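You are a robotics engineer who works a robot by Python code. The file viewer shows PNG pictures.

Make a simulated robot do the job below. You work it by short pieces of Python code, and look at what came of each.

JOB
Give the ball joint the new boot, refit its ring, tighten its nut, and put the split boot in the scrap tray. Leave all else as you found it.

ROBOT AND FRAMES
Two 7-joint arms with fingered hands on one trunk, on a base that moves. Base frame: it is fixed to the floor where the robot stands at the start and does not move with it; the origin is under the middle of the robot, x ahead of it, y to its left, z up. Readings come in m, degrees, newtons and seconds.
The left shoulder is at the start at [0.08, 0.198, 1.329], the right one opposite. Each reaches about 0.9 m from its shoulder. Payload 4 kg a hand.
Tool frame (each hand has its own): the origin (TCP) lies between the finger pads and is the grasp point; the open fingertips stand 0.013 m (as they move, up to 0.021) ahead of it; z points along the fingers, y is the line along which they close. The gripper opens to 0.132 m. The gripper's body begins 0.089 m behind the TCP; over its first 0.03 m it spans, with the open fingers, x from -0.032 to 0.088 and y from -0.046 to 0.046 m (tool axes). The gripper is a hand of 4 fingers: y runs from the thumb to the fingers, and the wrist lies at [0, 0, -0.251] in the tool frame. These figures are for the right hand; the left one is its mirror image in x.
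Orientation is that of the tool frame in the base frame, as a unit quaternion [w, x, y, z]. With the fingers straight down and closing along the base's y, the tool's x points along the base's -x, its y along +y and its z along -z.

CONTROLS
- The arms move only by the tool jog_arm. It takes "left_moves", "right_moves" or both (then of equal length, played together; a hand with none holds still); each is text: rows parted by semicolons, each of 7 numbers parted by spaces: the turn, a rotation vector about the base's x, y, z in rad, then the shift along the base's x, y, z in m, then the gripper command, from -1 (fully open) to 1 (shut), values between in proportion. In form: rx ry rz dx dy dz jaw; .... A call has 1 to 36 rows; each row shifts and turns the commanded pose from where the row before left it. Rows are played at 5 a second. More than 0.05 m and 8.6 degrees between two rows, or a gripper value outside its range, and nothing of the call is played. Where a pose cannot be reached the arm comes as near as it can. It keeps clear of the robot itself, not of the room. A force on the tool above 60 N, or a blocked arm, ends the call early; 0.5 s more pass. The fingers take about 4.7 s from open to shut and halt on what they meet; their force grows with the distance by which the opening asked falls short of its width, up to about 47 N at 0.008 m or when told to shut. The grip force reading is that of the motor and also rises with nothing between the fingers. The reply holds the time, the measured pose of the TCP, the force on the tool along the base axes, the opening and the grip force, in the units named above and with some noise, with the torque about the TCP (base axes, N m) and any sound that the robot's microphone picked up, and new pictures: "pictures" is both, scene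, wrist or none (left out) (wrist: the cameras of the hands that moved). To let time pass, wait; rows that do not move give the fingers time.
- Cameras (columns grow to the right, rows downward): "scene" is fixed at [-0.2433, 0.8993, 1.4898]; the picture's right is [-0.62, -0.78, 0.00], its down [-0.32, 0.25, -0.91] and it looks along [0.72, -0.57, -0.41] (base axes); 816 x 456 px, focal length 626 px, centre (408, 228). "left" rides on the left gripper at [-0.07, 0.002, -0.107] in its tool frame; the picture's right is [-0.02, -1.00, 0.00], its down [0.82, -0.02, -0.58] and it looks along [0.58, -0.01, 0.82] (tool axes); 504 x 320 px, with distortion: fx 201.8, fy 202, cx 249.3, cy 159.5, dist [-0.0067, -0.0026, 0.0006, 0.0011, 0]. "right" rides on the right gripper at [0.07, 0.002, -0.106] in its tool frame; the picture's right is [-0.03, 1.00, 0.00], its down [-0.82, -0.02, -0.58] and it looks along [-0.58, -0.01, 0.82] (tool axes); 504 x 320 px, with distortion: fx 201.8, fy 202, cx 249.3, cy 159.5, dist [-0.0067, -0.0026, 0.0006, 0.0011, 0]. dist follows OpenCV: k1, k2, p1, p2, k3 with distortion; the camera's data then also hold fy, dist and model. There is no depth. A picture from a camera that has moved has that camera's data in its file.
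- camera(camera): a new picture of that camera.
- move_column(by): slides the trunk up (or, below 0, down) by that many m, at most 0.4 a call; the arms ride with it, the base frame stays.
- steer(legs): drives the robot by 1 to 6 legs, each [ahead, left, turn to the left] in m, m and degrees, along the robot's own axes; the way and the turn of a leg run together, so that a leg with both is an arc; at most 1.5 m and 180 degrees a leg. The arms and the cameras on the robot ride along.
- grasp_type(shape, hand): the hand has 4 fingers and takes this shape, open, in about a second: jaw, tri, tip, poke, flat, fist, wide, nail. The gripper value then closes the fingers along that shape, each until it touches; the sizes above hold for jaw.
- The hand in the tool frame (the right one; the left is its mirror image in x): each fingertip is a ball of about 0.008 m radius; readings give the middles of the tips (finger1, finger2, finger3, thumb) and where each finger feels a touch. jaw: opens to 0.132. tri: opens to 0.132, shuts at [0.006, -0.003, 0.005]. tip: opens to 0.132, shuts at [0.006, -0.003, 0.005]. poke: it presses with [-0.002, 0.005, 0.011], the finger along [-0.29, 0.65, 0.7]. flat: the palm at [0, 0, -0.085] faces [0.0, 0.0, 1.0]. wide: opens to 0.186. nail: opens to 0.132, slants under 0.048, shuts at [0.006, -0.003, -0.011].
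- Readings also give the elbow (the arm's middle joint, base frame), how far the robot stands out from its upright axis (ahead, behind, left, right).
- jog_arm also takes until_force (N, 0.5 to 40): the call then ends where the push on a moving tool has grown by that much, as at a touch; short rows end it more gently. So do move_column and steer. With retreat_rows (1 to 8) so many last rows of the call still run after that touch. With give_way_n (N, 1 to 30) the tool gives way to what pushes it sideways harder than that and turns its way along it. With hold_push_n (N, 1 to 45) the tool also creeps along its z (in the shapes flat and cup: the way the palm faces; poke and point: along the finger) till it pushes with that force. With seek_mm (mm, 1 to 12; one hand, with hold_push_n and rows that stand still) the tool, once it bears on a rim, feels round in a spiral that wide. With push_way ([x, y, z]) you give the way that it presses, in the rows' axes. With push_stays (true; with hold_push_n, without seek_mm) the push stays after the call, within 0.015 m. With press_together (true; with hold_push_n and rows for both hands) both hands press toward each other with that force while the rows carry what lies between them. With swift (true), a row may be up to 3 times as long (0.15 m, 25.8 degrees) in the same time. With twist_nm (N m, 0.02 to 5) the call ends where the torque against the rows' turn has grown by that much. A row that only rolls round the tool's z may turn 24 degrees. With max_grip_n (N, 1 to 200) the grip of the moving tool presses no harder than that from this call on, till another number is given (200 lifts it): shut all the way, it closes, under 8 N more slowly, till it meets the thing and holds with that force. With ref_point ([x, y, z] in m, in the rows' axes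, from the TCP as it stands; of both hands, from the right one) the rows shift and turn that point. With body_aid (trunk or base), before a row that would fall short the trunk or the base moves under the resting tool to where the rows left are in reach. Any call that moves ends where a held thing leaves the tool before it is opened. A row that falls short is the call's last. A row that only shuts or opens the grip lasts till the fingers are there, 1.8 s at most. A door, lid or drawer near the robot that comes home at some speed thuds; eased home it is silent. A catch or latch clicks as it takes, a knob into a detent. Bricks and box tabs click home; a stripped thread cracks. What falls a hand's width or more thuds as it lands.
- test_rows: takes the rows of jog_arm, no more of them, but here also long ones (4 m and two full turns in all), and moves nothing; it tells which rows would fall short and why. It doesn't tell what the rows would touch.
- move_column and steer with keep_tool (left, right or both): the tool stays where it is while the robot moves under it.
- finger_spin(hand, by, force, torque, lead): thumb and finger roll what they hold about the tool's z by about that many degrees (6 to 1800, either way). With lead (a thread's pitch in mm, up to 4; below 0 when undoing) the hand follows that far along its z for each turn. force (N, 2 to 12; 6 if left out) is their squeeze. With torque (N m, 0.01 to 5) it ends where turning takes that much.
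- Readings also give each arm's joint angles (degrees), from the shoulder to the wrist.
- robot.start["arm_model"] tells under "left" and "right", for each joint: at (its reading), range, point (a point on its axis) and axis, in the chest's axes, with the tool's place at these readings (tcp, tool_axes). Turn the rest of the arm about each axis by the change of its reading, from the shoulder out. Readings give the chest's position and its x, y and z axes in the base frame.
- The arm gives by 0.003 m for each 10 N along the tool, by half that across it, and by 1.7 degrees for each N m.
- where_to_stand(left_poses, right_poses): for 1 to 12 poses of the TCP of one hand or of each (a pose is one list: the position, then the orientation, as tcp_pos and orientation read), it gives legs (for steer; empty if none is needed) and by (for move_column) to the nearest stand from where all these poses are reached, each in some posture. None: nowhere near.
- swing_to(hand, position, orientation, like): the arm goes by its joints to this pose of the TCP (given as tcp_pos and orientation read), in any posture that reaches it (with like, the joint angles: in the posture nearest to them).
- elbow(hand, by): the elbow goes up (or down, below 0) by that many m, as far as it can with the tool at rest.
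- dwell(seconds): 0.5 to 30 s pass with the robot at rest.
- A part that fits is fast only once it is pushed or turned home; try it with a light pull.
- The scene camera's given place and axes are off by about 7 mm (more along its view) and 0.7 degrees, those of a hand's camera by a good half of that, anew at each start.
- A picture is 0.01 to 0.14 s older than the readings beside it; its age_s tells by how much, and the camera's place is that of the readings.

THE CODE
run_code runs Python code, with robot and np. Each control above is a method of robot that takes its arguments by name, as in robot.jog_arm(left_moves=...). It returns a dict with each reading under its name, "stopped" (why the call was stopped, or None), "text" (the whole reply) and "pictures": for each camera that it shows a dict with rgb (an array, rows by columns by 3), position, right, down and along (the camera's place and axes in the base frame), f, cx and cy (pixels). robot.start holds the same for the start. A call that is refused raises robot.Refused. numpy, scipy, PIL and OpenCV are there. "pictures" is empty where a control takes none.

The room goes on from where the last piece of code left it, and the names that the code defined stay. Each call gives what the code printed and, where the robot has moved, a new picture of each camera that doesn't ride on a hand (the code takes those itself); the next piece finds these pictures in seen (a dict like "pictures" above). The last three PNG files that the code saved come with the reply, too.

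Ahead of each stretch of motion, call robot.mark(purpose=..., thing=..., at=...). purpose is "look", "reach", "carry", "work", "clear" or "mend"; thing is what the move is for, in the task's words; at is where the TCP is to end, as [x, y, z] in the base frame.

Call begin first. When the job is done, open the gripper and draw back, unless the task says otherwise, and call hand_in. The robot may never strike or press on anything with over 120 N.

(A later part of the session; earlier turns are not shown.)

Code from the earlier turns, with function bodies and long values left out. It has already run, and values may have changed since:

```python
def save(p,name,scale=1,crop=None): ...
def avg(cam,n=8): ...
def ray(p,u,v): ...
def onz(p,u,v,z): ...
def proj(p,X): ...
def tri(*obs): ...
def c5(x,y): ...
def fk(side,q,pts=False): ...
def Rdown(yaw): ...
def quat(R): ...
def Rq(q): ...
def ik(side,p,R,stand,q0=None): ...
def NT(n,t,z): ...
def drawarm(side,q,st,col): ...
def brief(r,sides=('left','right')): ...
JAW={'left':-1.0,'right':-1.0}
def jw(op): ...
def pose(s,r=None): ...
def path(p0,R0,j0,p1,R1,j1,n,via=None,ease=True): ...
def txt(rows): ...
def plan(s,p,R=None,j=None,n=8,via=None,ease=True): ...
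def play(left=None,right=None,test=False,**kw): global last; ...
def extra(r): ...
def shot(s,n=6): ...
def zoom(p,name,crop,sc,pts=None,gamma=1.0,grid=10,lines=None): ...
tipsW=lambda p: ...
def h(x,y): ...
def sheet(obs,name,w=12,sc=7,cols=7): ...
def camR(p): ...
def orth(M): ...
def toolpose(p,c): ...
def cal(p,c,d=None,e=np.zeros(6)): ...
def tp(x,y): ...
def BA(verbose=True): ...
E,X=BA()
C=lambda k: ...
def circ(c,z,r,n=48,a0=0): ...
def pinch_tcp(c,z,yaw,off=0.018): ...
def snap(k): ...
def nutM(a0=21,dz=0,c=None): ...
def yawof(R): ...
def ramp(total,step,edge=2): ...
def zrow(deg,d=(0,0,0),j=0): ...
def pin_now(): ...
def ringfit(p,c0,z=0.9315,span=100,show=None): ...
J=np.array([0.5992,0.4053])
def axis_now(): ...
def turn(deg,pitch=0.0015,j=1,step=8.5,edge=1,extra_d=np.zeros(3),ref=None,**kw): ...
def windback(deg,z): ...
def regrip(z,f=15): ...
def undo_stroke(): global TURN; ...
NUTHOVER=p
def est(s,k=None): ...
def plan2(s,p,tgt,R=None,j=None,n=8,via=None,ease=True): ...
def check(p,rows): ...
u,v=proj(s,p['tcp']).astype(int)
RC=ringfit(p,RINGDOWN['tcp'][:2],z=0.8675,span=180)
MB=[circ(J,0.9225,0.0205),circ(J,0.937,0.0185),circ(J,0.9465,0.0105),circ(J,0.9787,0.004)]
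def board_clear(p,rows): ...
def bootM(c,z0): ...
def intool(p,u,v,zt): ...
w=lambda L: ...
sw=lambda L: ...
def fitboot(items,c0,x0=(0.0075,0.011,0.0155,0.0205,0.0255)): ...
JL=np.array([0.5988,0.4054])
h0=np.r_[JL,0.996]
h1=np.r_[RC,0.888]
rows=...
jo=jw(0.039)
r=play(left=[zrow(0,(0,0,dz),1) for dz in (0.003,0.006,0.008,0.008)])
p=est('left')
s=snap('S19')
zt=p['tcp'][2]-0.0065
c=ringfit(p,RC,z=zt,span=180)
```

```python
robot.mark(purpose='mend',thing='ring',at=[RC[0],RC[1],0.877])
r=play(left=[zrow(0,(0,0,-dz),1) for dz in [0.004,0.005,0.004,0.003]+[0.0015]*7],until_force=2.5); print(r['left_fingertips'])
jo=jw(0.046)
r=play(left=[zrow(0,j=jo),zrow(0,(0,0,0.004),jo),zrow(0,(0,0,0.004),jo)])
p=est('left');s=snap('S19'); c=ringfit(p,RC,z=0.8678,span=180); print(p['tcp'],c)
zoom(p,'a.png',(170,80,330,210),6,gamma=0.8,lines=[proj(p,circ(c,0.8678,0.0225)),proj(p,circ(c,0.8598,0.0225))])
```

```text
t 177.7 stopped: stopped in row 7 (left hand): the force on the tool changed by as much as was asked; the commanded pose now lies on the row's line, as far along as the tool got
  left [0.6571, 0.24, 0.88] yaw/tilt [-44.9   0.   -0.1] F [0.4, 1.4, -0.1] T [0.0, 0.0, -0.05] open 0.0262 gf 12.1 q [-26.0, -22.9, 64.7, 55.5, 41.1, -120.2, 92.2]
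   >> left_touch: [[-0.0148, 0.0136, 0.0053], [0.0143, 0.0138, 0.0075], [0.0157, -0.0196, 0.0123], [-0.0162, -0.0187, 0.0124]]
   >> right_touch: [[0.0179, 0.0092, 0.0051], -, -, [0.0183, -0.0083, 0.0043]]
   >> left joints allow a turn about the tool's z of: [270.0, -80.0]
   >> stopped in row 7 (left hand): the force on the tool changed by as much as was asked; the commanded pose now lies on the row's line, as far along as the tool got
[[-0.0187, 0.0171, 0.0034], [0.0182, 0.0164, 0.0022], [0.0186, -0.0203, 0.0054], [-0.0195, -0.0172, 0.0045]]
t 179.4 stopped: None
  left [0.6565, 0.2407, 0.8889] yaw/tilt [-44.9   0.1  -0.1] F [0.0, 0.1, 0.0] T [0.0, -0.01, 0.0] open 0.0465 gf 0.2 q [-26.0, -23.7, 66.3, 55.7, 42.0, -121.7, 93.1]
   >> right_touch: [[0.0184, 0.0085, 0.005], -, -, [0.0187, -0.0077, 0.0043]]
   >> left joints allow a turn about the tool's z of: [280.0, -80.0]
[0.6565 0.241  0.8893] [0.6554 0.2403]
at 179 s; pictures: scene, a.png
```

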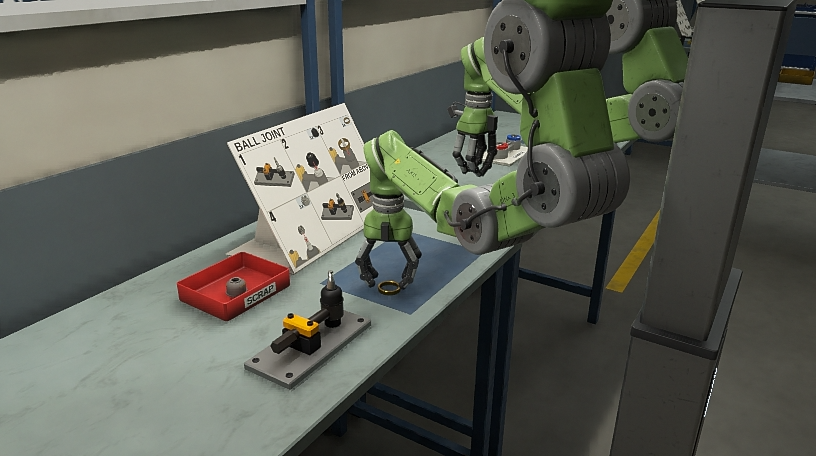

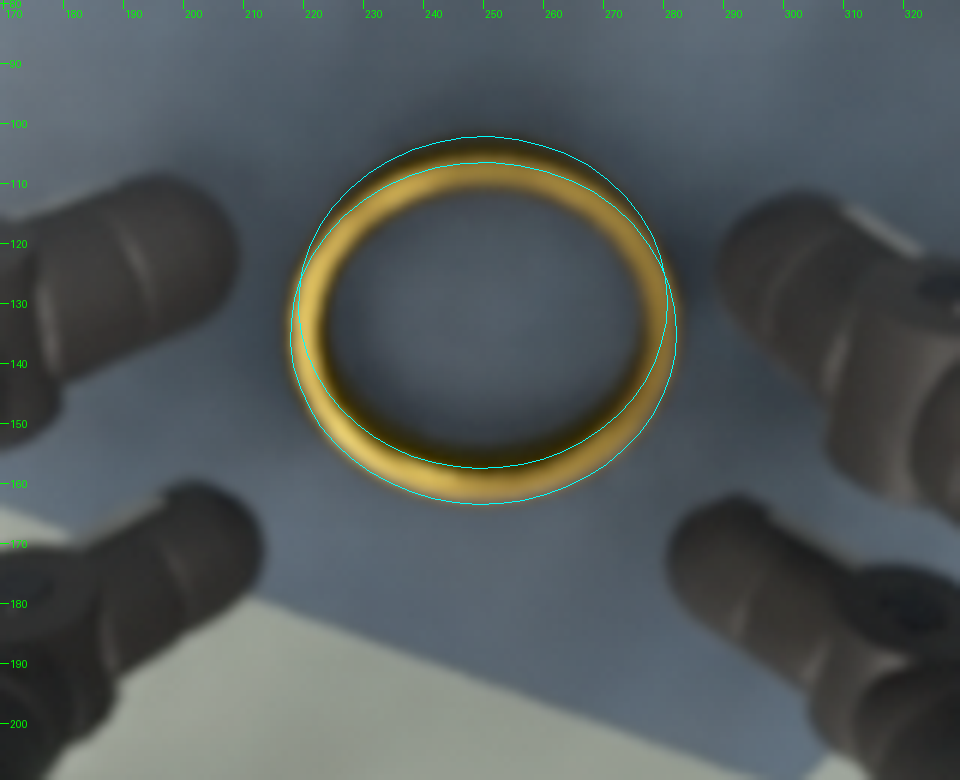

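```python
RC=c
r=robot.grasp_type(shape='nail',hand='left'); last=r; JAW['left']=-1; brief(r,['left']); print(r['left_fingertips'])
jo=jw(0.040)
d=np.r_[RC-p['tcp'][:2],-0.003]
r=play(left=[zrow(0,j=jo),zrow(0,d/2,jo),zrow(0,d/2,jo)]+[zrow(0,j=jo)]*(5 if r['left_opening']>0.1 else 0)); print(r['left_fingertips'])
p=est('left');s=snap('S19'); c=ringfit(p,RC,z=0.8678,span=180); print(p['tcp'],c)
zoom(p,'a.png',(170,80,330,210),6,gamma=0.7,pts=proj(p,tipsW(p)))
zoom(s,'b.png',(u-40,v-50,u+40,v+20),11,gamma=0.7,pts=proj(s,tipsW(p)))
```

```text
t 180.3 stopped: None
  left [0.6566, 0.2407, 0.8887] yaw/tilt [-44.9   0.1  -0.1] F [-0.2, 0.3, -0.2] T [0.02, 0.01, 0.0] open 0.1267 gf 0.0 q [-26.0, -23.6, 66.3, 55.7, 42.0, -121.7, 93.1]
[[-0.0174, 0.0724, 0.0062], [0.0185, 0.0734, 0.0057], [0.0179, -0.0725, 0.0054], [-0.0193, -0.073, 0.0059]]
t 184.1 stopped: None
  left [0.6546, 0.2386, 0.8858] yaw/tilt [-44.9   0.1  -0.1] F [0.3, 0.4, -0.5] T [-0.02, 0.01, 0.0] open 0.0379 gf 0.0 q [-26.1, -23.6, 65.7, 55.7, 41.5, -120.9, 92.8]
   >> left_mean force: [-0.05, 0.14, -0.07]
   >> right_mean force: [-0.05, -0.12, -0.04]
   >> right_touch: [[0.0193, 0.0087, 0.0053], -, -, [0.0195, -0.0077, 0.0043]]
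   >> left joints allow a turn about the tool's z of: [280.0, -80.0]
[[-0.0181, 0.028, -0.0107], [0.0177, 0.0267, -0.0108], [0.0178, -0.0285, -0.0111], [-0.019, -0.0281, -0.0104]]
[0.6553 0.2389 0.8855] [0.6548 0.2389]
at 184 s; pictures: scene, a.png, b.png
```

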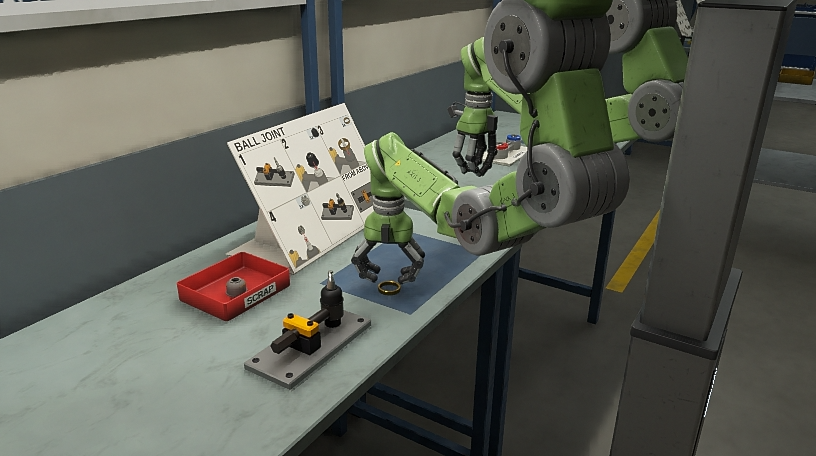

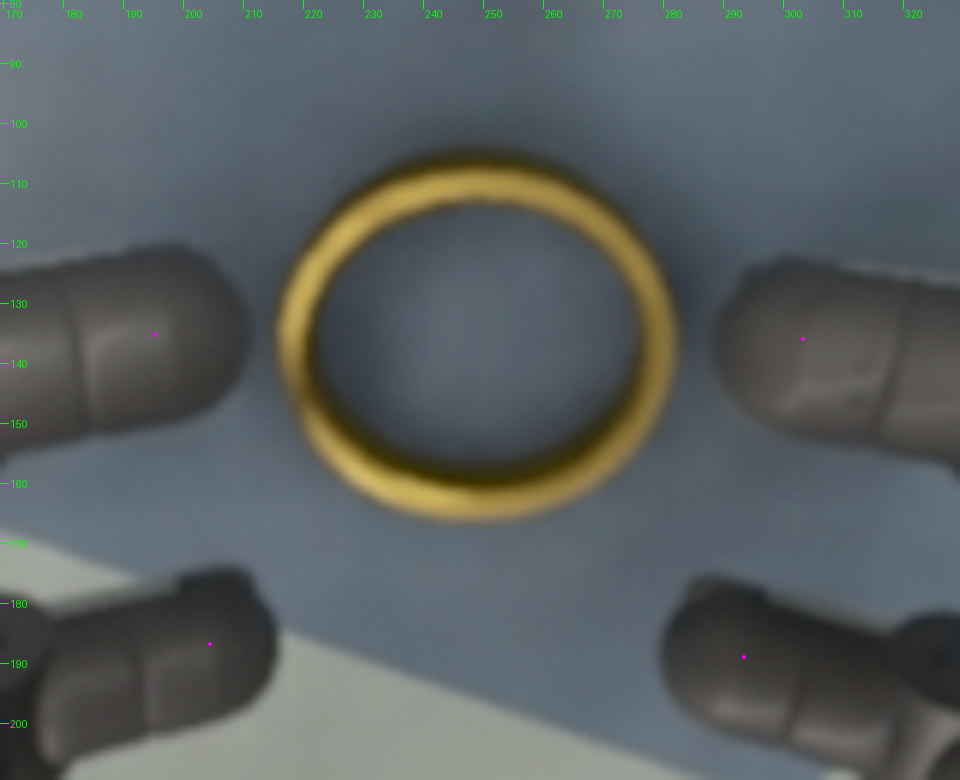

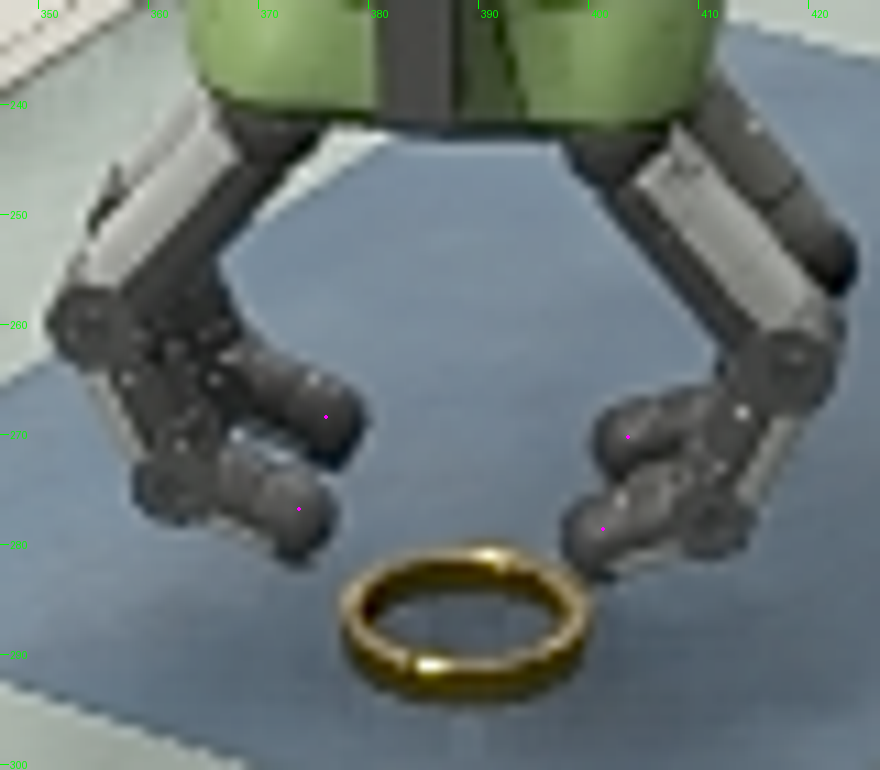

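```python
r=play(left=[zrow(0,(0,0,-dz),jo) for dz in [0.004,0.005,0.005,0.004,0.003]+[0.0013]*8],until_force=3); print(r['left_fingertips'])
r=play(left=[zrow(0,j=1)]*8,hold_push_n=3,max_grip_n=6); print(r['left_fingertips'])
p=est('left');s=snap('S19'); c=ringfit(p,RC,z=0.8678,span=180); print(p['tcp'],c)
zoom(p,'a.png',(170,90,330,220),6,gamma=0.7,pts=proj(p,tipsW(p)),lines=[proj(p,circ(c,0.8678,0.0225)),proj(p,circ(c,0.8598,0.0225))])
zoom(s,'b.png',(u-40,v-40,u+40,v+30),11,gamma=0.7,pts=proj(s,tipsW(p)))
```

```text
t 187.2 stopped: stopped in row 13 (left hand): the force on the tool changed by as much as was asked; the commanded pose now lies on the row's line, as far along as the tool got
  left [0.6551, 0.2397, 0.8583] yaw/tilt [-44.9   0.1  -0.1] F [1.2, 0.1, -0.2] T [0.0, -0.01, 0.0] open 0.04 gf 0.0 q [-26.2, -21.7, 61.3, 54.5, 38.5, -115.5, 89.8]
   >> right_touch: [[0.019, 0.0098, 0.0049], -, -, [0.0197, -0.0074, 0.0035]]
   >> left joints allow a turn about the tool's z of: [270.0, -90.0]
   >> stopped in row 13 (left hand): the force on the tool changed by as much as was asked; the commanded pose now lies on the row's line, as far along as the tool got
[[-0.0181, 0.028, -0.0107], [0.0176, 0.0279, -0.0109], [0.0178, -0.0285, -0.0111], [-0.0187, -0.0298, -0.0123]]
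t 190.0 stopped: None
  left [0.6564, 0.2377, 0.8566] yaw/tilt [-44.9   0.1   0. ] F [0.2, 0.5, 2.6] T [0.01, 0.03, 0.01] open 0.0298 gf 6.0 q [-26.2, -21.6, 61.2, 54.4, 38.4, -115.3, 89.7]
   >> left_mean force: [0.4, 0.93, 3.15]
   >> left_touch: [[-0.0134, 0.0165, -0.0059], [0.0137, 0.017, -0.0061], [0.0139, -0.0179, -0.005], [-0.0146, -0.0181, -0.0061]]
   >> right_mean force: [-0.04, 0.12, -0.17]
   >> right_touch: [[0.0178, 0.0086, 0.004], -, -, [0.0184, -0.0079, 0.0044]]
   >> left joints allow a turn about the tool's z of: [270.0, -90.0]
[[-0.018, 0.0216, -0.0109], [0.0179, 0.0219, -0.0109], [0.0173, -0.0219, -0.0111], [-0.0191, -0.0244, -0.0126]]
[0.6565 0.2378 0.8571] [0.6556 0.2381]
at 190 s; pictures: scene, a.png, b.png
```

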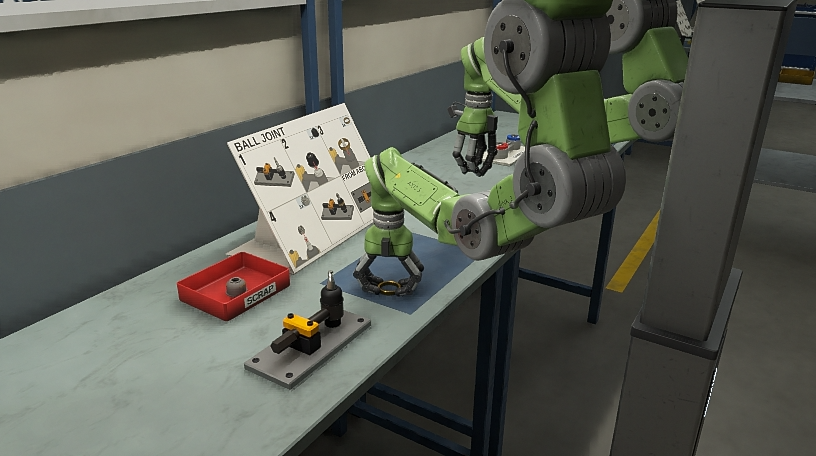

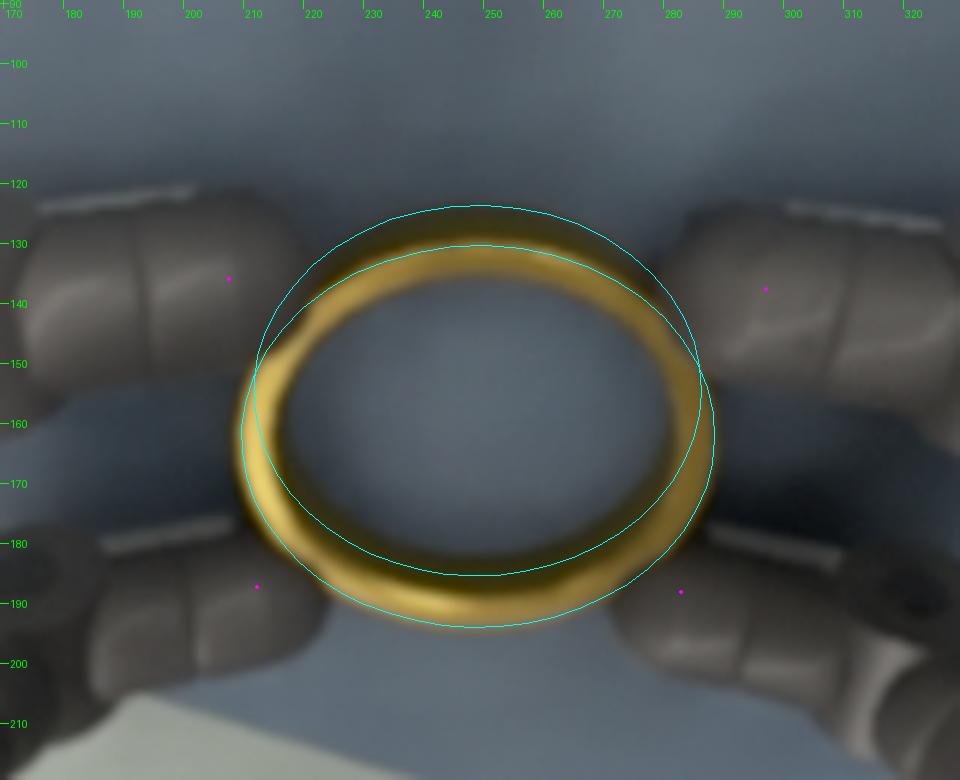

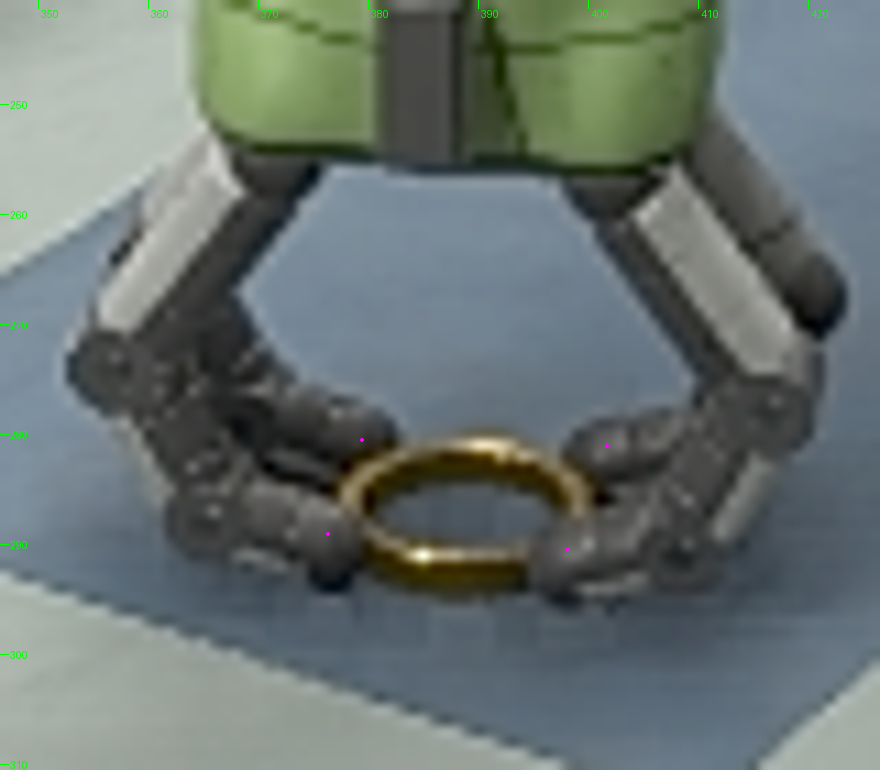

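```python
RG=p; ro=p['R'].T@(np.r_[c,0.8678]-p['tcp']); print('ring top centre in tool',ro)
robot.mark(purpose='carry',thing='ring',at=[JL[0],JL[1],0.921])
r=play(left=[zrow(0,(0,0,dz),1) for dz in (0.003,0.006,0.008,0.008,0.008)]); print(r['left_fingertips'])
p=est('left');s=snap('S19'); c=p['tcp']+p['R']@ro; print(p['tcp'],c,ringfit(p,c[:2],z=c[2],span=180))
zoom(p,'a.png',(170,90,330,220),6,gamma=0.8,lines=[proj(p,circ(c,c[2],0.0225)),proj(p,circ(c,c[2]-0.008,0.0225))])
zoom(s,'b.png',(u-40,v-50,u+40,v+20),11,gamma=0.7,lines=[proj(s,circ(c,c[2],0.0225))])
```

```text
ring top centre in tool [ 0.0009 -0.0005 -0.0107]
t 191.4 stopped: None
  left [0.6548, 0.2389, 0.8878] yaw/tilt [-44.9   0.1  -0.1] F [-0.1, 0.5, -0.1] T [0.0, 0.02, -0.01] open 0.0294 gf 5.6 q [-26.1, -23.9, 66.8, 55.1, 41.6, -121.1, 92.9]
   >> left_touch: [[-0.0145, 0.0169, -0.0061], [0.0139, 0.0171, -0.0056], [0.0145, -0.0189, -0.0059], [-0.0144, -0.0181, -0.0062]]
   >> right_touch: [[0.0177, 0.0089, 0.0053], -, -, [0.0176, -0.008, 0.0039]]
   >> left joints allow a turn about the tool's z of: [280.0, -80.0]
[[-0.018, 0.0216, -0.0109], [0.0179, 0.0219, -0.0109], [0.0173, -0.0219, -0.0111], [-0.0191, -0.0244, -0.0126]]
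[0.6554 0.2385 0.8879] [0.6545 0.2388 0.8986] [0.6543 0.2386]
at 191 s; pictures: scene, a.png, b.png
```

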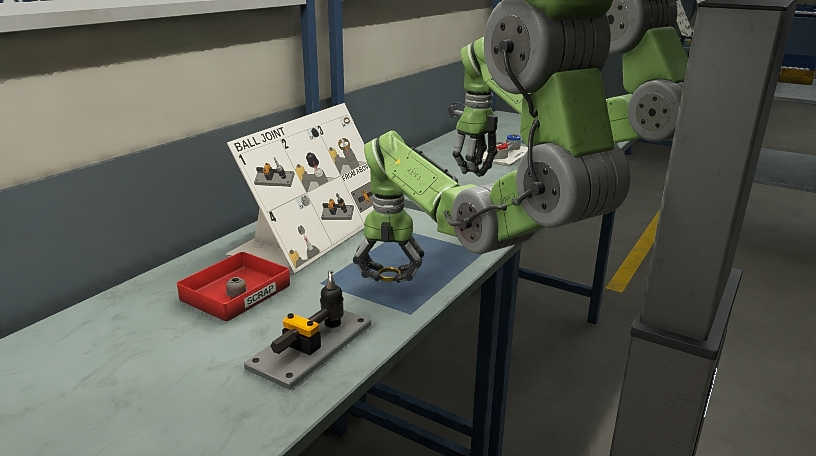

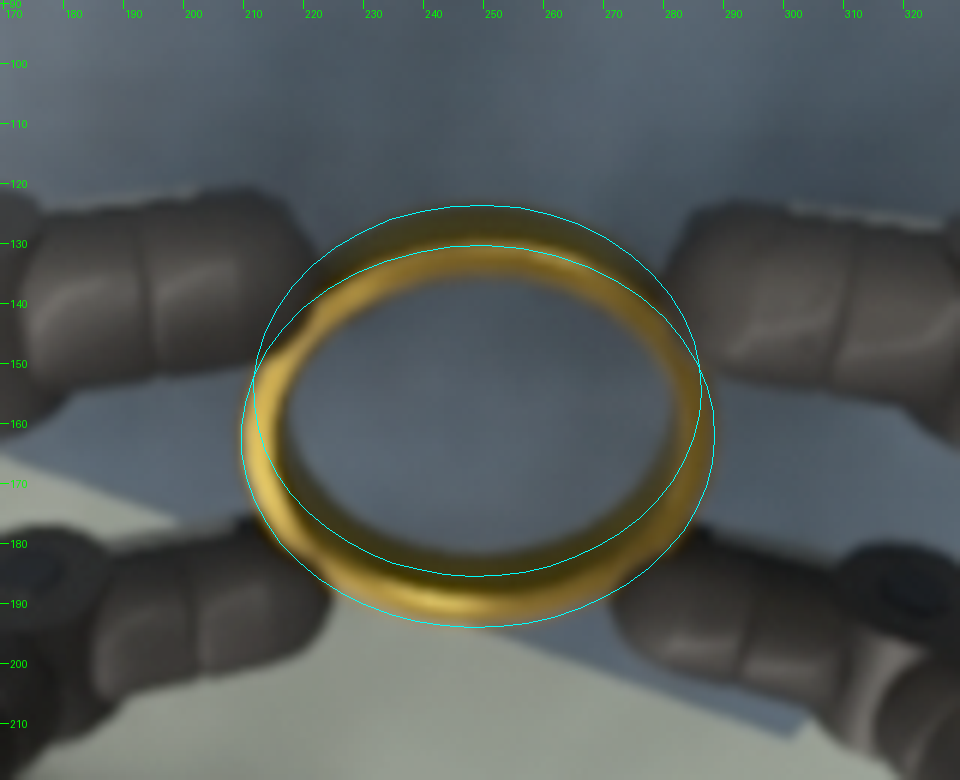

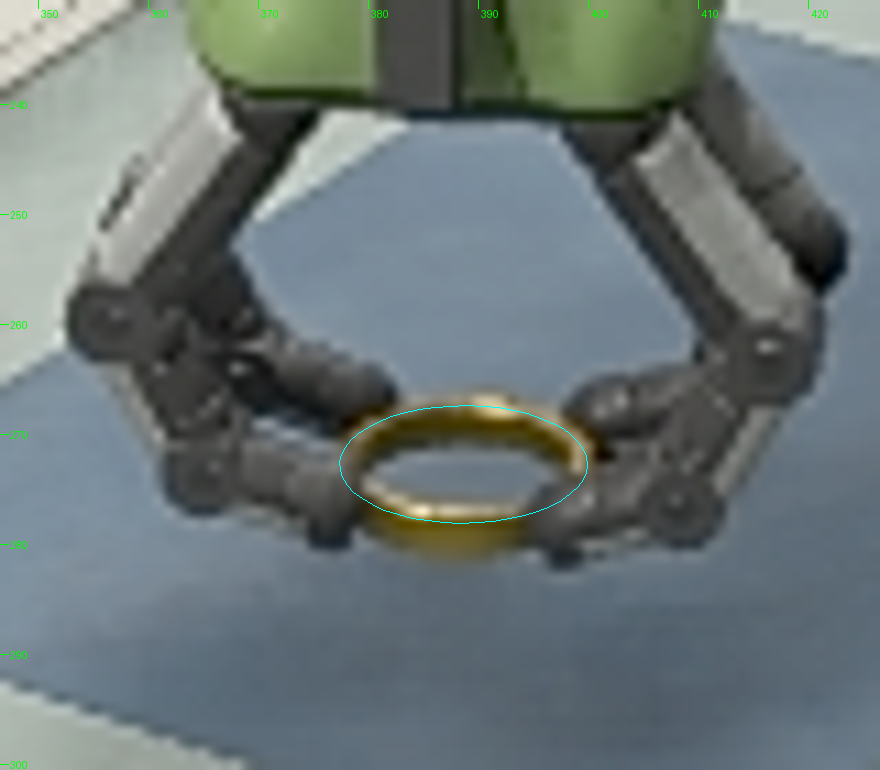

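```python
Rn=Rdown(-45); xy=JL-(Rn@ro)[:2]
h1=np.r_[xy,0.986]
rows=[zrow(0,(0,0,0.01),1)]+path(p['tcp']+[0,0,0.01],p['R'],1,h1,Rn,1,11,via=[np.r_[p['tcp'][:2],1.01],h1+[0,0,0.035]],ease=False)+[zrow(0,(0,0,-dz),1) for dz in (0.015,0.012,0.009,0.004)]
check(p,rows)
r=play(left=rows); print(r['left_fingertips'])
p=est('left');s=snap('S20'); c=p['tcp']+p['R']@ro; print(p['tcp'],c,ringfit(p,c[:2],z=c[2],span=180))
MBL=[circ(JL,0.9465,0.0105),circ(JL,0.9787,0.0043)]
zoom(p,'a.png',(190,90,310,220),8,gamma=0.6,lines=[proj(p,m) for m in MBL+[circ(c,c[2],0.0225)]],pts=proj(p,X['s1']))
zoom(s,'b.png',(280,245,380,325),9,gamma=0.6,lines=[proj(s,circ(c,c[2],0.0225))])
```

```text
radial mm / z [(176, 0.898), (173, 0.919), (166, 0.94), (154, 0.958), (138, 0.973), (120, 0.984), (100, 0.993), (79, 0.999), (58, 1.003), (36, 1.004), (15, 1.0), (0, 0.986), (0, 0.971), (0, 0.959), (0, 0.95), (0, 0.946)]
t 195.0 stopped: None
  left [0.6008, 0.4055, 0.9471] yaw/tilt [-45.2  -0.1   0.2] F [0.2, -0.3, 0.4] T [-0.04, 0.02, -0.02] open 0.0294 gf 5.7 q [1.3, -34.8, 76.4, 65.6, 51.4, -136.5, 74.9]
   >> left_touch: [[-0.0139, 0.0172, -0.0049], [0.0148, 0.017, -0.0058], [0.0138, -0.0186, -0.006], [-0.0138, -0.0198, -0.0067]]
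   >> right_touch: [[0.0192, 0.0096, 0.0048], -, -, [0.0186, -0.0076, 0.0045]]
   >> left joints allow a turn about the tool's z of: [270.0, -100.0]
[[-0.018, 0.0216, -0.0109], [0.0179, 0.0219, -0.0109], [0.0173, -0.0219, -0.0111], [-0.0191, -0.0244, -0.0126]]
[0.6008 0.4064 0.9472] [0.5999 0.4066 0.9578] [0.5999 0.4066]
at 195 s; pictures: scene, a.png, b.png
```

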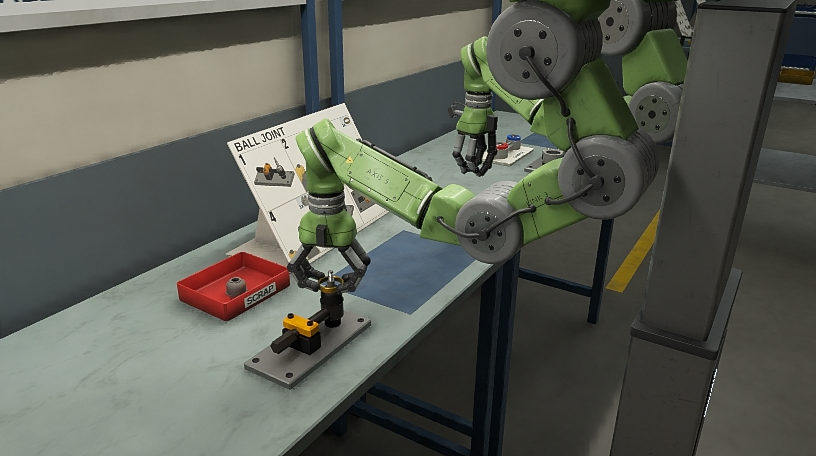

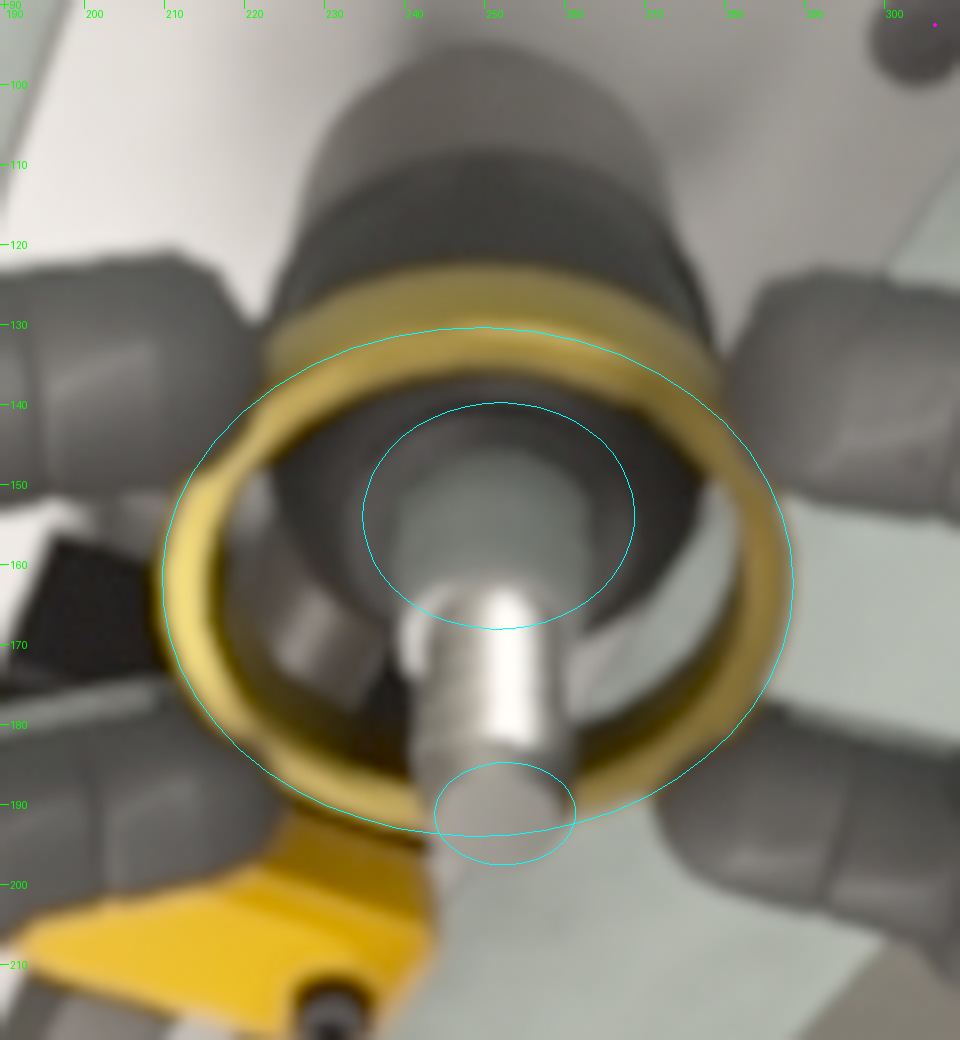

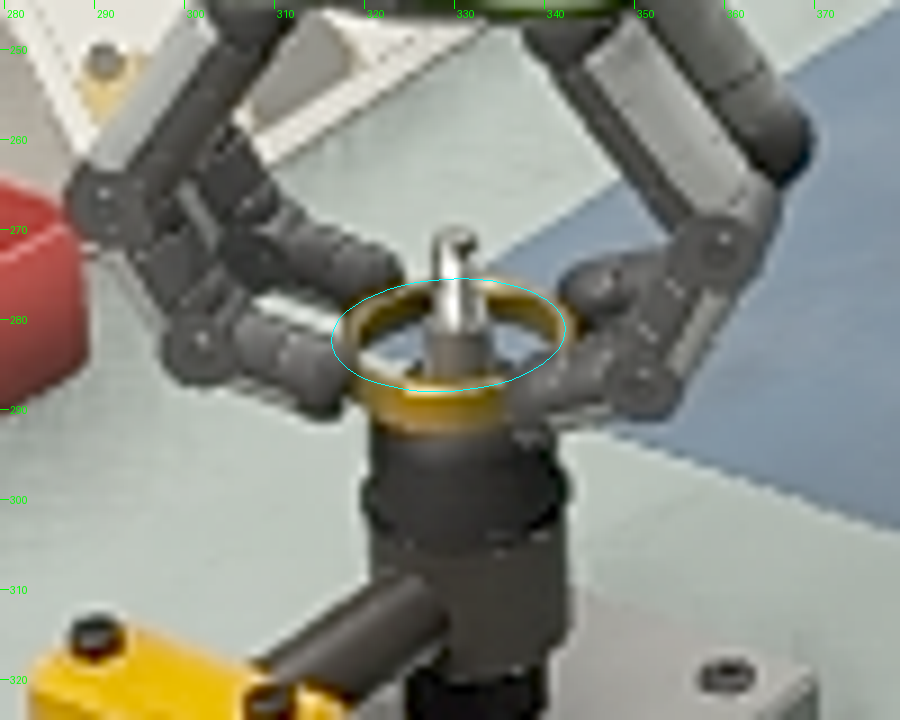

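```python
robot.mark(purpose='work',thing='ring',at=[xy[0],xy[1],0.921])
rows=[zrow(0,(-0.0005,-0.0003,-0.002),1),zrow(0,(-0.0004,-0.0002,-0.003),1)]+[zrow(0,(0,0,-dz),1) for dz in (0.003,0.003,0.003,0.002,0.002,0.002,0.0015,0.0015,0.0015,0.0015,0.001,0.001)]
r=play(left=rows,until_force=3.5); print(r['left_fingertips'])
p=est('left');s=snap('S20'); c=p['tcp']+p['R']@ro; print(p['tcp'],c,ringfit(p,c[:2],z=c[2],span=100))
zoom(p,'a.png',(190,90,310,230),7,gamma=0.6,lines=[proj(p,m) for m in MBL+[circ(c,c[2],0.0225)]])
MR=[circ(J,0.9315,0.0225),circ(J,0.9235,0.0225)]
zoom(s,'b.png',(300,265,360,320),14,gamma=0.6,lines=[proj(s,m) for m in MR])
```

```text
t 196.9 stopped: stopped in row 7 (left hand): the force on the tool changed by as much as was asked; the commanded pose now lies on the row's line, as far along as the tool got
  left [0.5986, 0.4052, 0.9333] yaw/tilt [-45.2  -0.1   0.1] F [-0.8, 1.9, -1.9] T [-0.02, -0.04, 0.0] open 0.0294 gf 5.4 q [1.2, -34.3, 74.0, 66.0, 49.4, -133.7, 73.1]
   >> left_touch: [[-0.014, 0.0177, -0.0052], [0.0143, 0.0168, -0.0076], [0.0131, -0.0167, -0.0061], [-0.0143, -0.0175, -0.0068]]
   >> right_touch: [[0.0183, 0.0085, 0.0045], -, -, [0.0187, -0.0076, 0.004]]
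   >> left joints allow a turn about the tool's z of: [270.0, -100.0]
   >> stopped in row 7 (left hand): the force on the tool changed by as much as was asked; the commanded pose now lies on the row's line, as far along as the tool got
[[-0.018, 0.0216, -0.0109], [0.0179, 0.0219, -0.0109], [0.0173, -0.0219, -0.0111], [-0.0191, -0.0224, -0.0123]]
[0.5983 0.4057 0.9332] [0.5973 0.406  0.9439] [0.5975 0.4062]
at 197 s; pictures: scene, a.png, b.png
```

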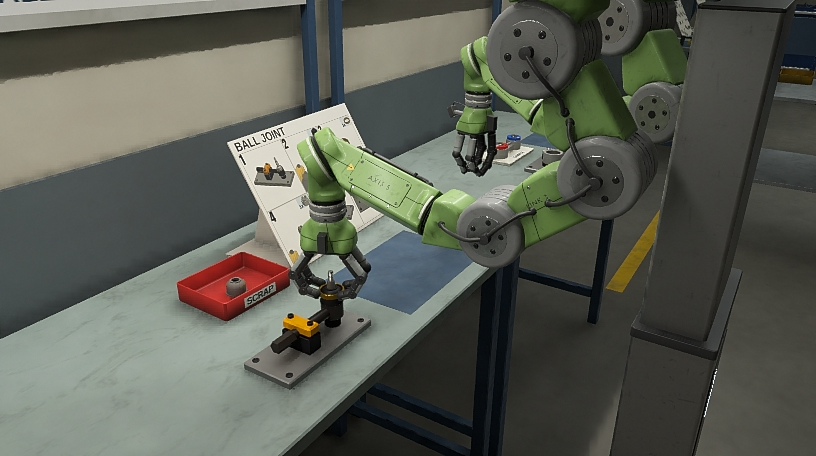

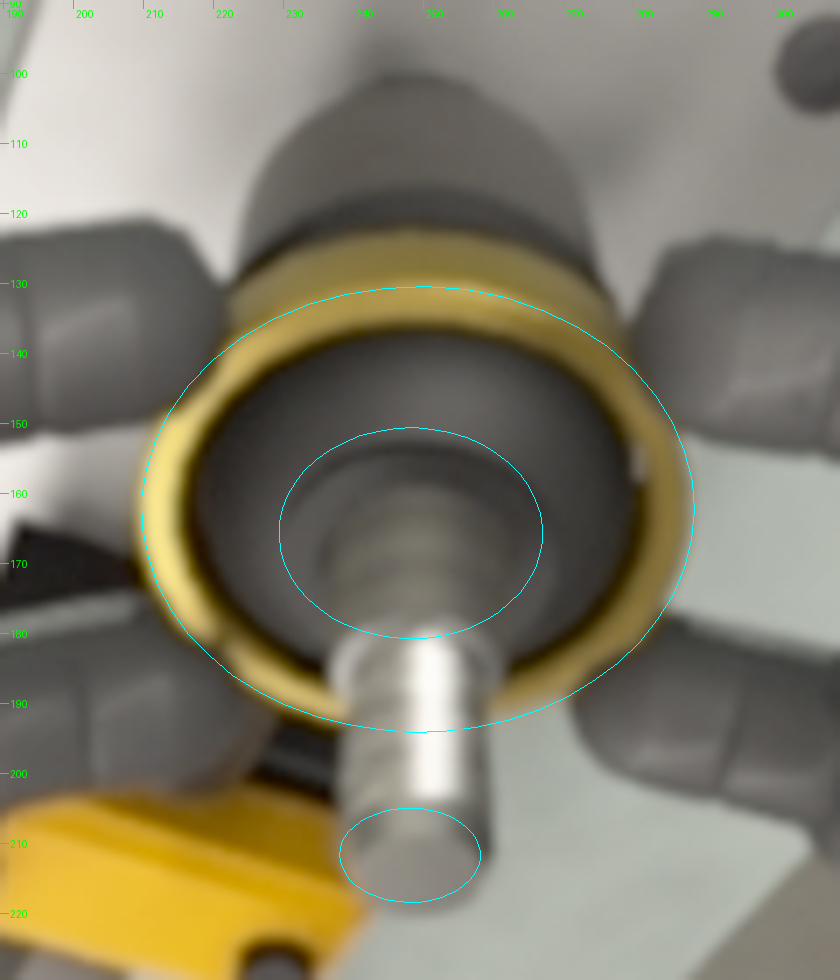

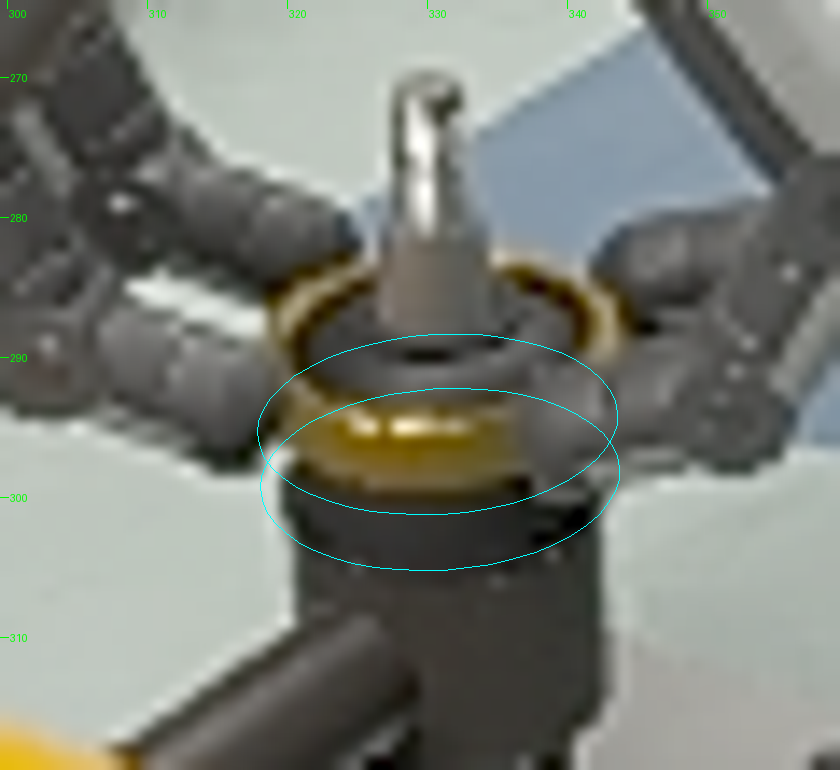

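```python
rows=[zrow(0,(0.0003,0.0001,-0.0015),1),zrow(0,(0.0002,0.0001,-0.0015),1)]+[zrow(0,(0,0,-dz),1) for dz in [0.0015]*5+[0.001]*9]
r=play(left=rows,until_force=12,max_grip_n=15); print(r['left_fingertips'])
p=est('left');s=snap('S20'); c=p['tcp']+p['R']@ro; print(p['tcp'],c,ringfit(p,c[:2],z=c[2],span=100))
zoom(p,'a.png',(190,90,310,245),6,gamma=0.6,lines=[proj(p,m) for m in MBL+[circ(c,c[2],0.0225)]])
zoom(s,'b.png',(300,265,360,320),14,gamma=0.6,lines=[proj(s,m) for m in MR])
```

```text
t 200.5 stopped: stopped in row 15 (left hand): the force on the tool changed by as much as was asked; the commanded pose now lies on the row's line, as far along as the tool got
  left [0.5993, 0.4069, 0.9218] yaw/tilt [-45.2  -0.1   0.2] F [-1.8, 0.1, 2.1] T [-0.02, -0.02, 0.03] open 0.0283 gf 14.9 q [1.3, -33.3, 71.9, 65.7, 47.7, -131.3, 71.4]
   >> left_touch: [[-0.0138, 0.0161, -0.0039], [0.0135, 0.0164, -0.0048], [0.0144, -0.0173, -0.0048], [-0.0151, -0.0186, -0.0053]]
   >> right_touch: [[0.019, 0.0093, 0.0058], -, -, [0.0194, -0.0081, 0.0037]]
   >> left joints allow a turn about the tool's z of: [270.0, -110.0]
   >> heard: snap
   >> stopped in row 15 (left hand): the force on the tool changed by as much as was asked; the commanded pose now lies on the row's line, as far along as the tool got
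[[-0.0179, 0.021, -0.0117], [0.0185, 0.0211, -0.0119], [0.0181, -0.0232, -0.01], [-0.0191, -0.0224, -0.0123]]
[0.5993 0.4066 0.9224] [0.5984 0.4069 0.9331] [0.5984 0.4063]
at 200 s; pictures: scene, a.png, b.png
```

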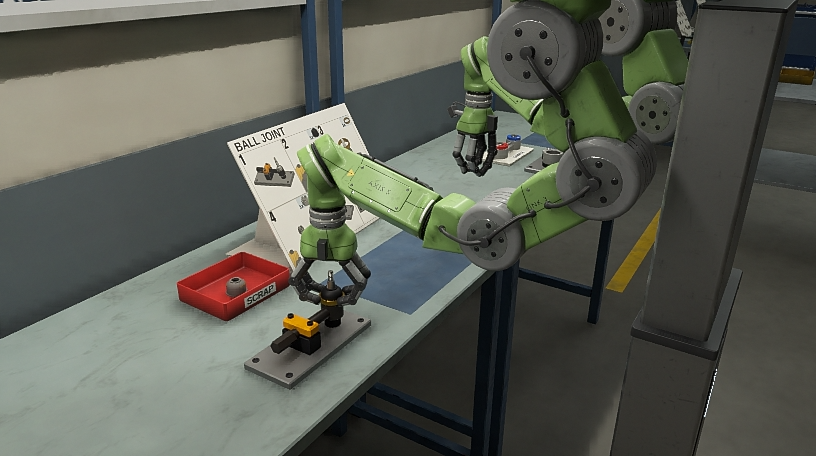

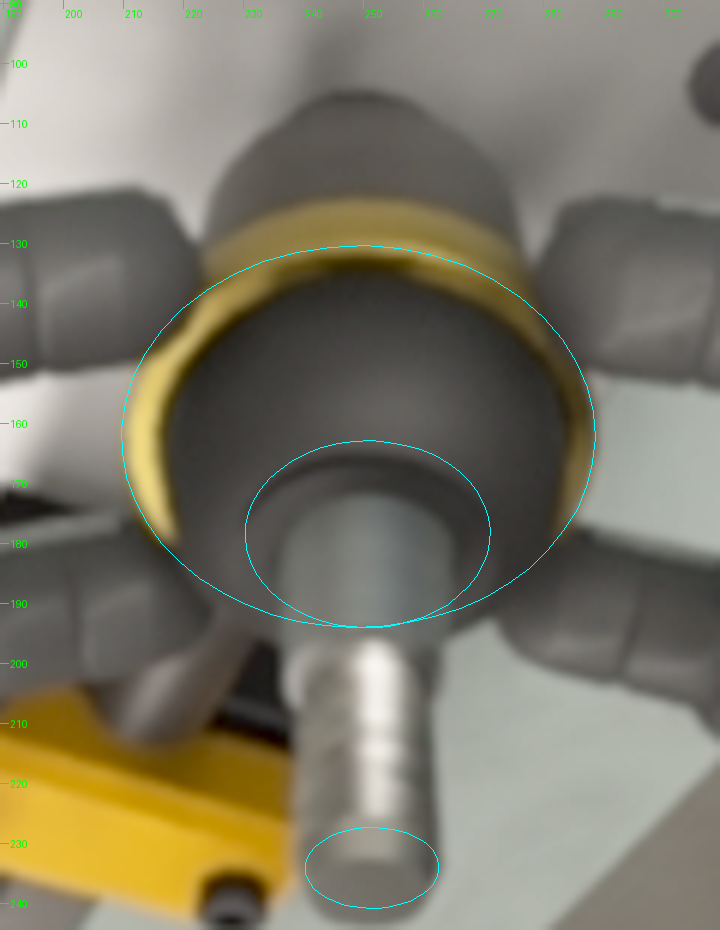

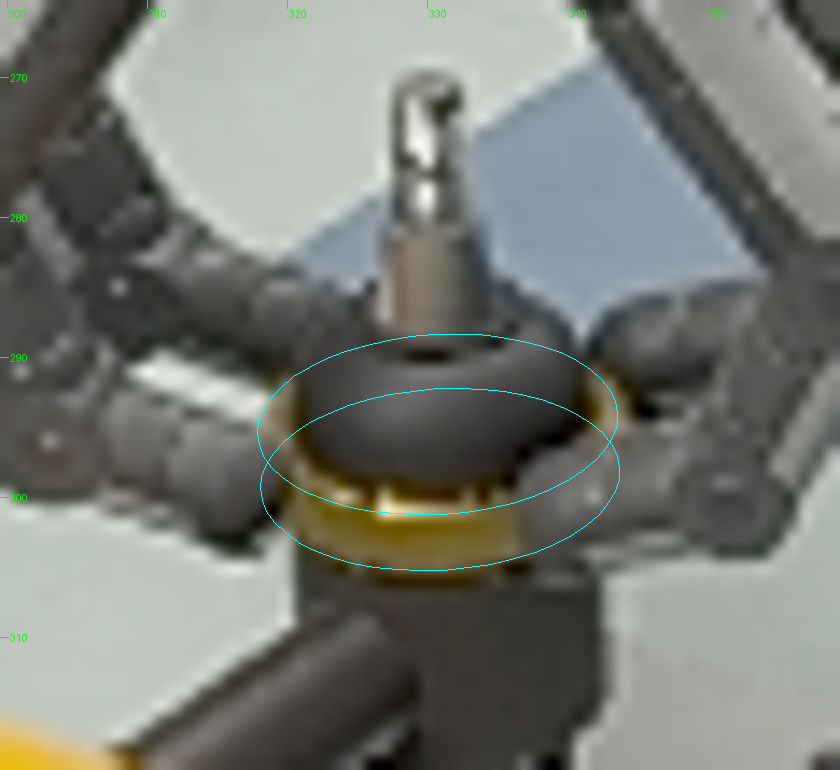

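```python
r=play(left=[zrow(0,(0,0,dz),1) for dz in (0.0012,0.0012,0,0,0,0)])
p=est('left');s=snap('S20'); print(p['tcp'])
zoom(s,'b.png',(300,265,360,320),14,gamma=0.6,lines=[proj(s,m) for m in MR])
```

```text
t 201.7 stopped: None
  left [0.5994, 0.4069, 0.922] yaw/tilt [-45.2  -0.    0.1] F [-1.8, -0.9, -2.9] T [0.0, 0.02, 0.01] open 0.0281 gf 14.9 q [1.3, -33.5, 72.0, 65.7, 47.8, -131.4, 71.5]
   >> left_mean force: [-2.61, -0.07, -2.49]
   >> left_touch: [[-0.0143, 0.0161, -0.0034], [0.0138, 0.0165, -0.0034], [0.0145, -0.0175, -0.0038], [-0.0151, -0.0179, -0.0051]]
   >> right_mean force: [-0.15, -0.01, 0.07]
   >> right_touch: [[0.0195, 0.0092, 0.0056], -, -, [0.0186, -0.0083, 0.0037]]
   >> left joints allow a turn about the tool's z of: [270.0, -110.0]
[0.5994 0.4066 0.9226]
at 202 s; pictures: scene, b.png
```

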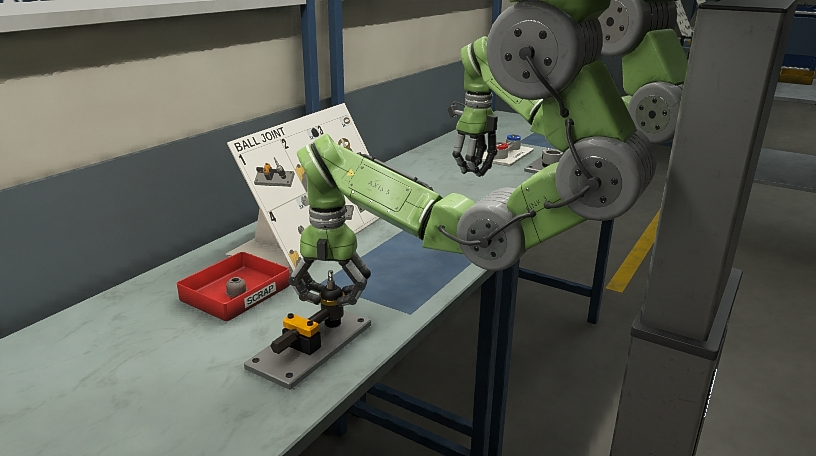

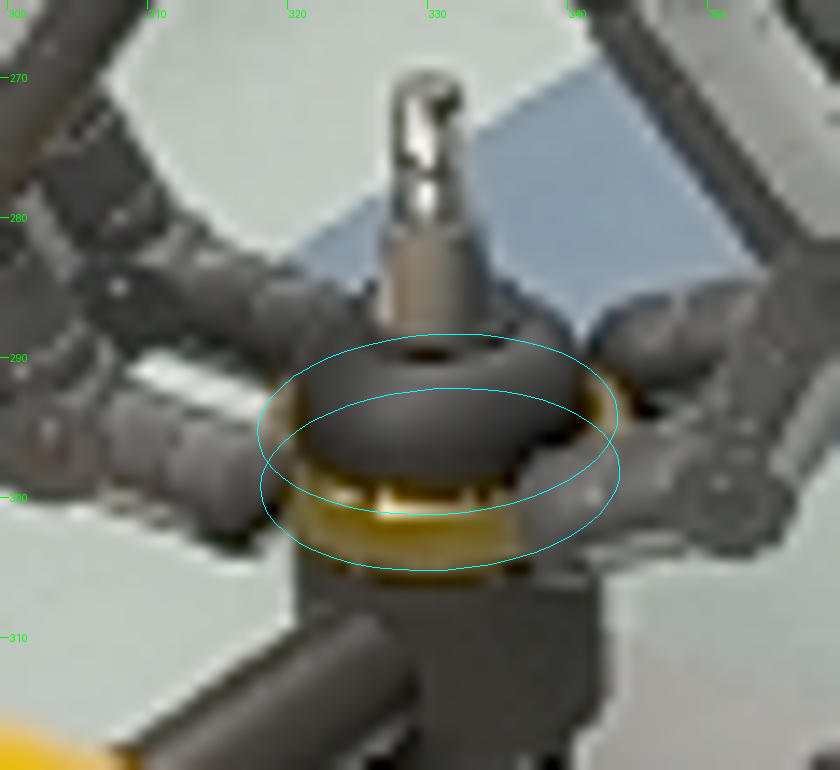

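```python
LPARK=NT(0.69,0.45,1.04)
robot.mark(purpose='clear',thing='ring',at=LPARK.tolist())
jo=jw(0.043)
r=play(left=[zrow(0,(0,0,-0.001),jw(0.024)),zrow(0,j=jo)]+[zrow(0,(0,0,dz),jo) for dz in (0.005,0.012,0.018,0.02,0.02)])
pl=est('left'); pr=est('right'); s=snap('S21')
zoom(s,'c.png',(305,260,365,340),10,gamma=0.7)
tgt=NUTHOVER['tcp']+[0,0,-0.004]
robot.mark(purpose='carry',thing='nut',at=(tgt+[0,0,-0.02]).tolist())
rl=plan2('left',pl,LPARK,None,-1,17,via=[pl['tcp']+[0,0,0.04]])
rr=plan2('right',pr,tgt,Rdown(268),1,17,via=[tgt+[0.01,-0.02,0.035]])
t=robot.test_rows(left_moves=txt(rl),right_moves=txt(rr))['text']; print(t)
if t.startswith('every'):
    r=play(rl,rr)
    p,c,a=axis_now(); s=snap('S22'); print(c,a)
    zoom(p,'a.png',(220,90,280,150),14,gamma=0.7,grid=5)
    zoom(NUTHOVER,'b.png',(220,90,280,150),14,gamma=0.7,grid=5)
```

```text
t 204.5 stopped: None
  left [0.5995, 0.4048, 0.9966] yaw/tilt [-45.2  -0.2   0.2] F [0.3, 0.2, 0.3] T [0.01, -0.01, -0.02] open 0.0414 gf 0.1 q [1.3, -38.7, 88.9, 61.2, 57.5, -144.7, 81.0]
   >> right_touch: [[0.0183, 0.0087, 0.0052], -, -, [0.0176, -0.0073, 0.0033]]
   >> left joints allow a turn about the tool's z of: [270.0, -90.0]
every row is in reach
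left fingertips at the last pose, as now bent (base frame): [[0.526, 0.668, 1.051], [0.501, 0.693, 1.051], [0.459, 0.652, 1.051], [0.484, 0.626, 1.05]]
right fingertips at the last pose, as now bent (base frame): [[0.613, 0.405, 0.991], [0.603, 0.37, 0.992], [0.593, 0.37, 0.992], [0.586, 0.406, 0.992]]
t 205.9 stopped: stopped in row 4 (right hand): the arm was blocked (arm near the robot's body); the commanded pose is now the measured one
  left [0.593, 0.4202, 1.0126] yaw/tilt [-45.2  -0.1   0.2] F [-0.3, 0.8, 0.4] T [-0.03, 0.02, 0.02] open 0.0788 gf 0.1 q [3.9, -39.9, 93.0, 59.6, 59.7, -147.5, 80.6]
  right [0.7538, -0.0518, 1.0211] yaw/tilt [-168.2   -0.1   -0.2] F [-0.6, -0.4, 0.1] T [0.05, -0.01, -0.01] open 0.0095 gf 15.1 q [13.3, -40.8, 94.6, 59.4, 119.2, 148.5, -156.0]
   >> right_touch: [[0.0193, 0.0093, 0.0048], -, -, [0.0184, -0.0083, 0.0042]]
   >> left joints allow a turn about the tool's z of: [260.0, -90.0]
   >> right joints allow a turn about the tool's z of: [340.0, 0.0]
   >> stops so far: 1
   >> stopped in row 4 (right hand): the arm was blocked (arm near the robot's body); the commanded pose is now the measured one
[ 0.7717 -0.0486  1.0164] [0.5951 0.4005 1.0164]
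at 206 s; pictures: scene, c.png, a.png, b.png
```

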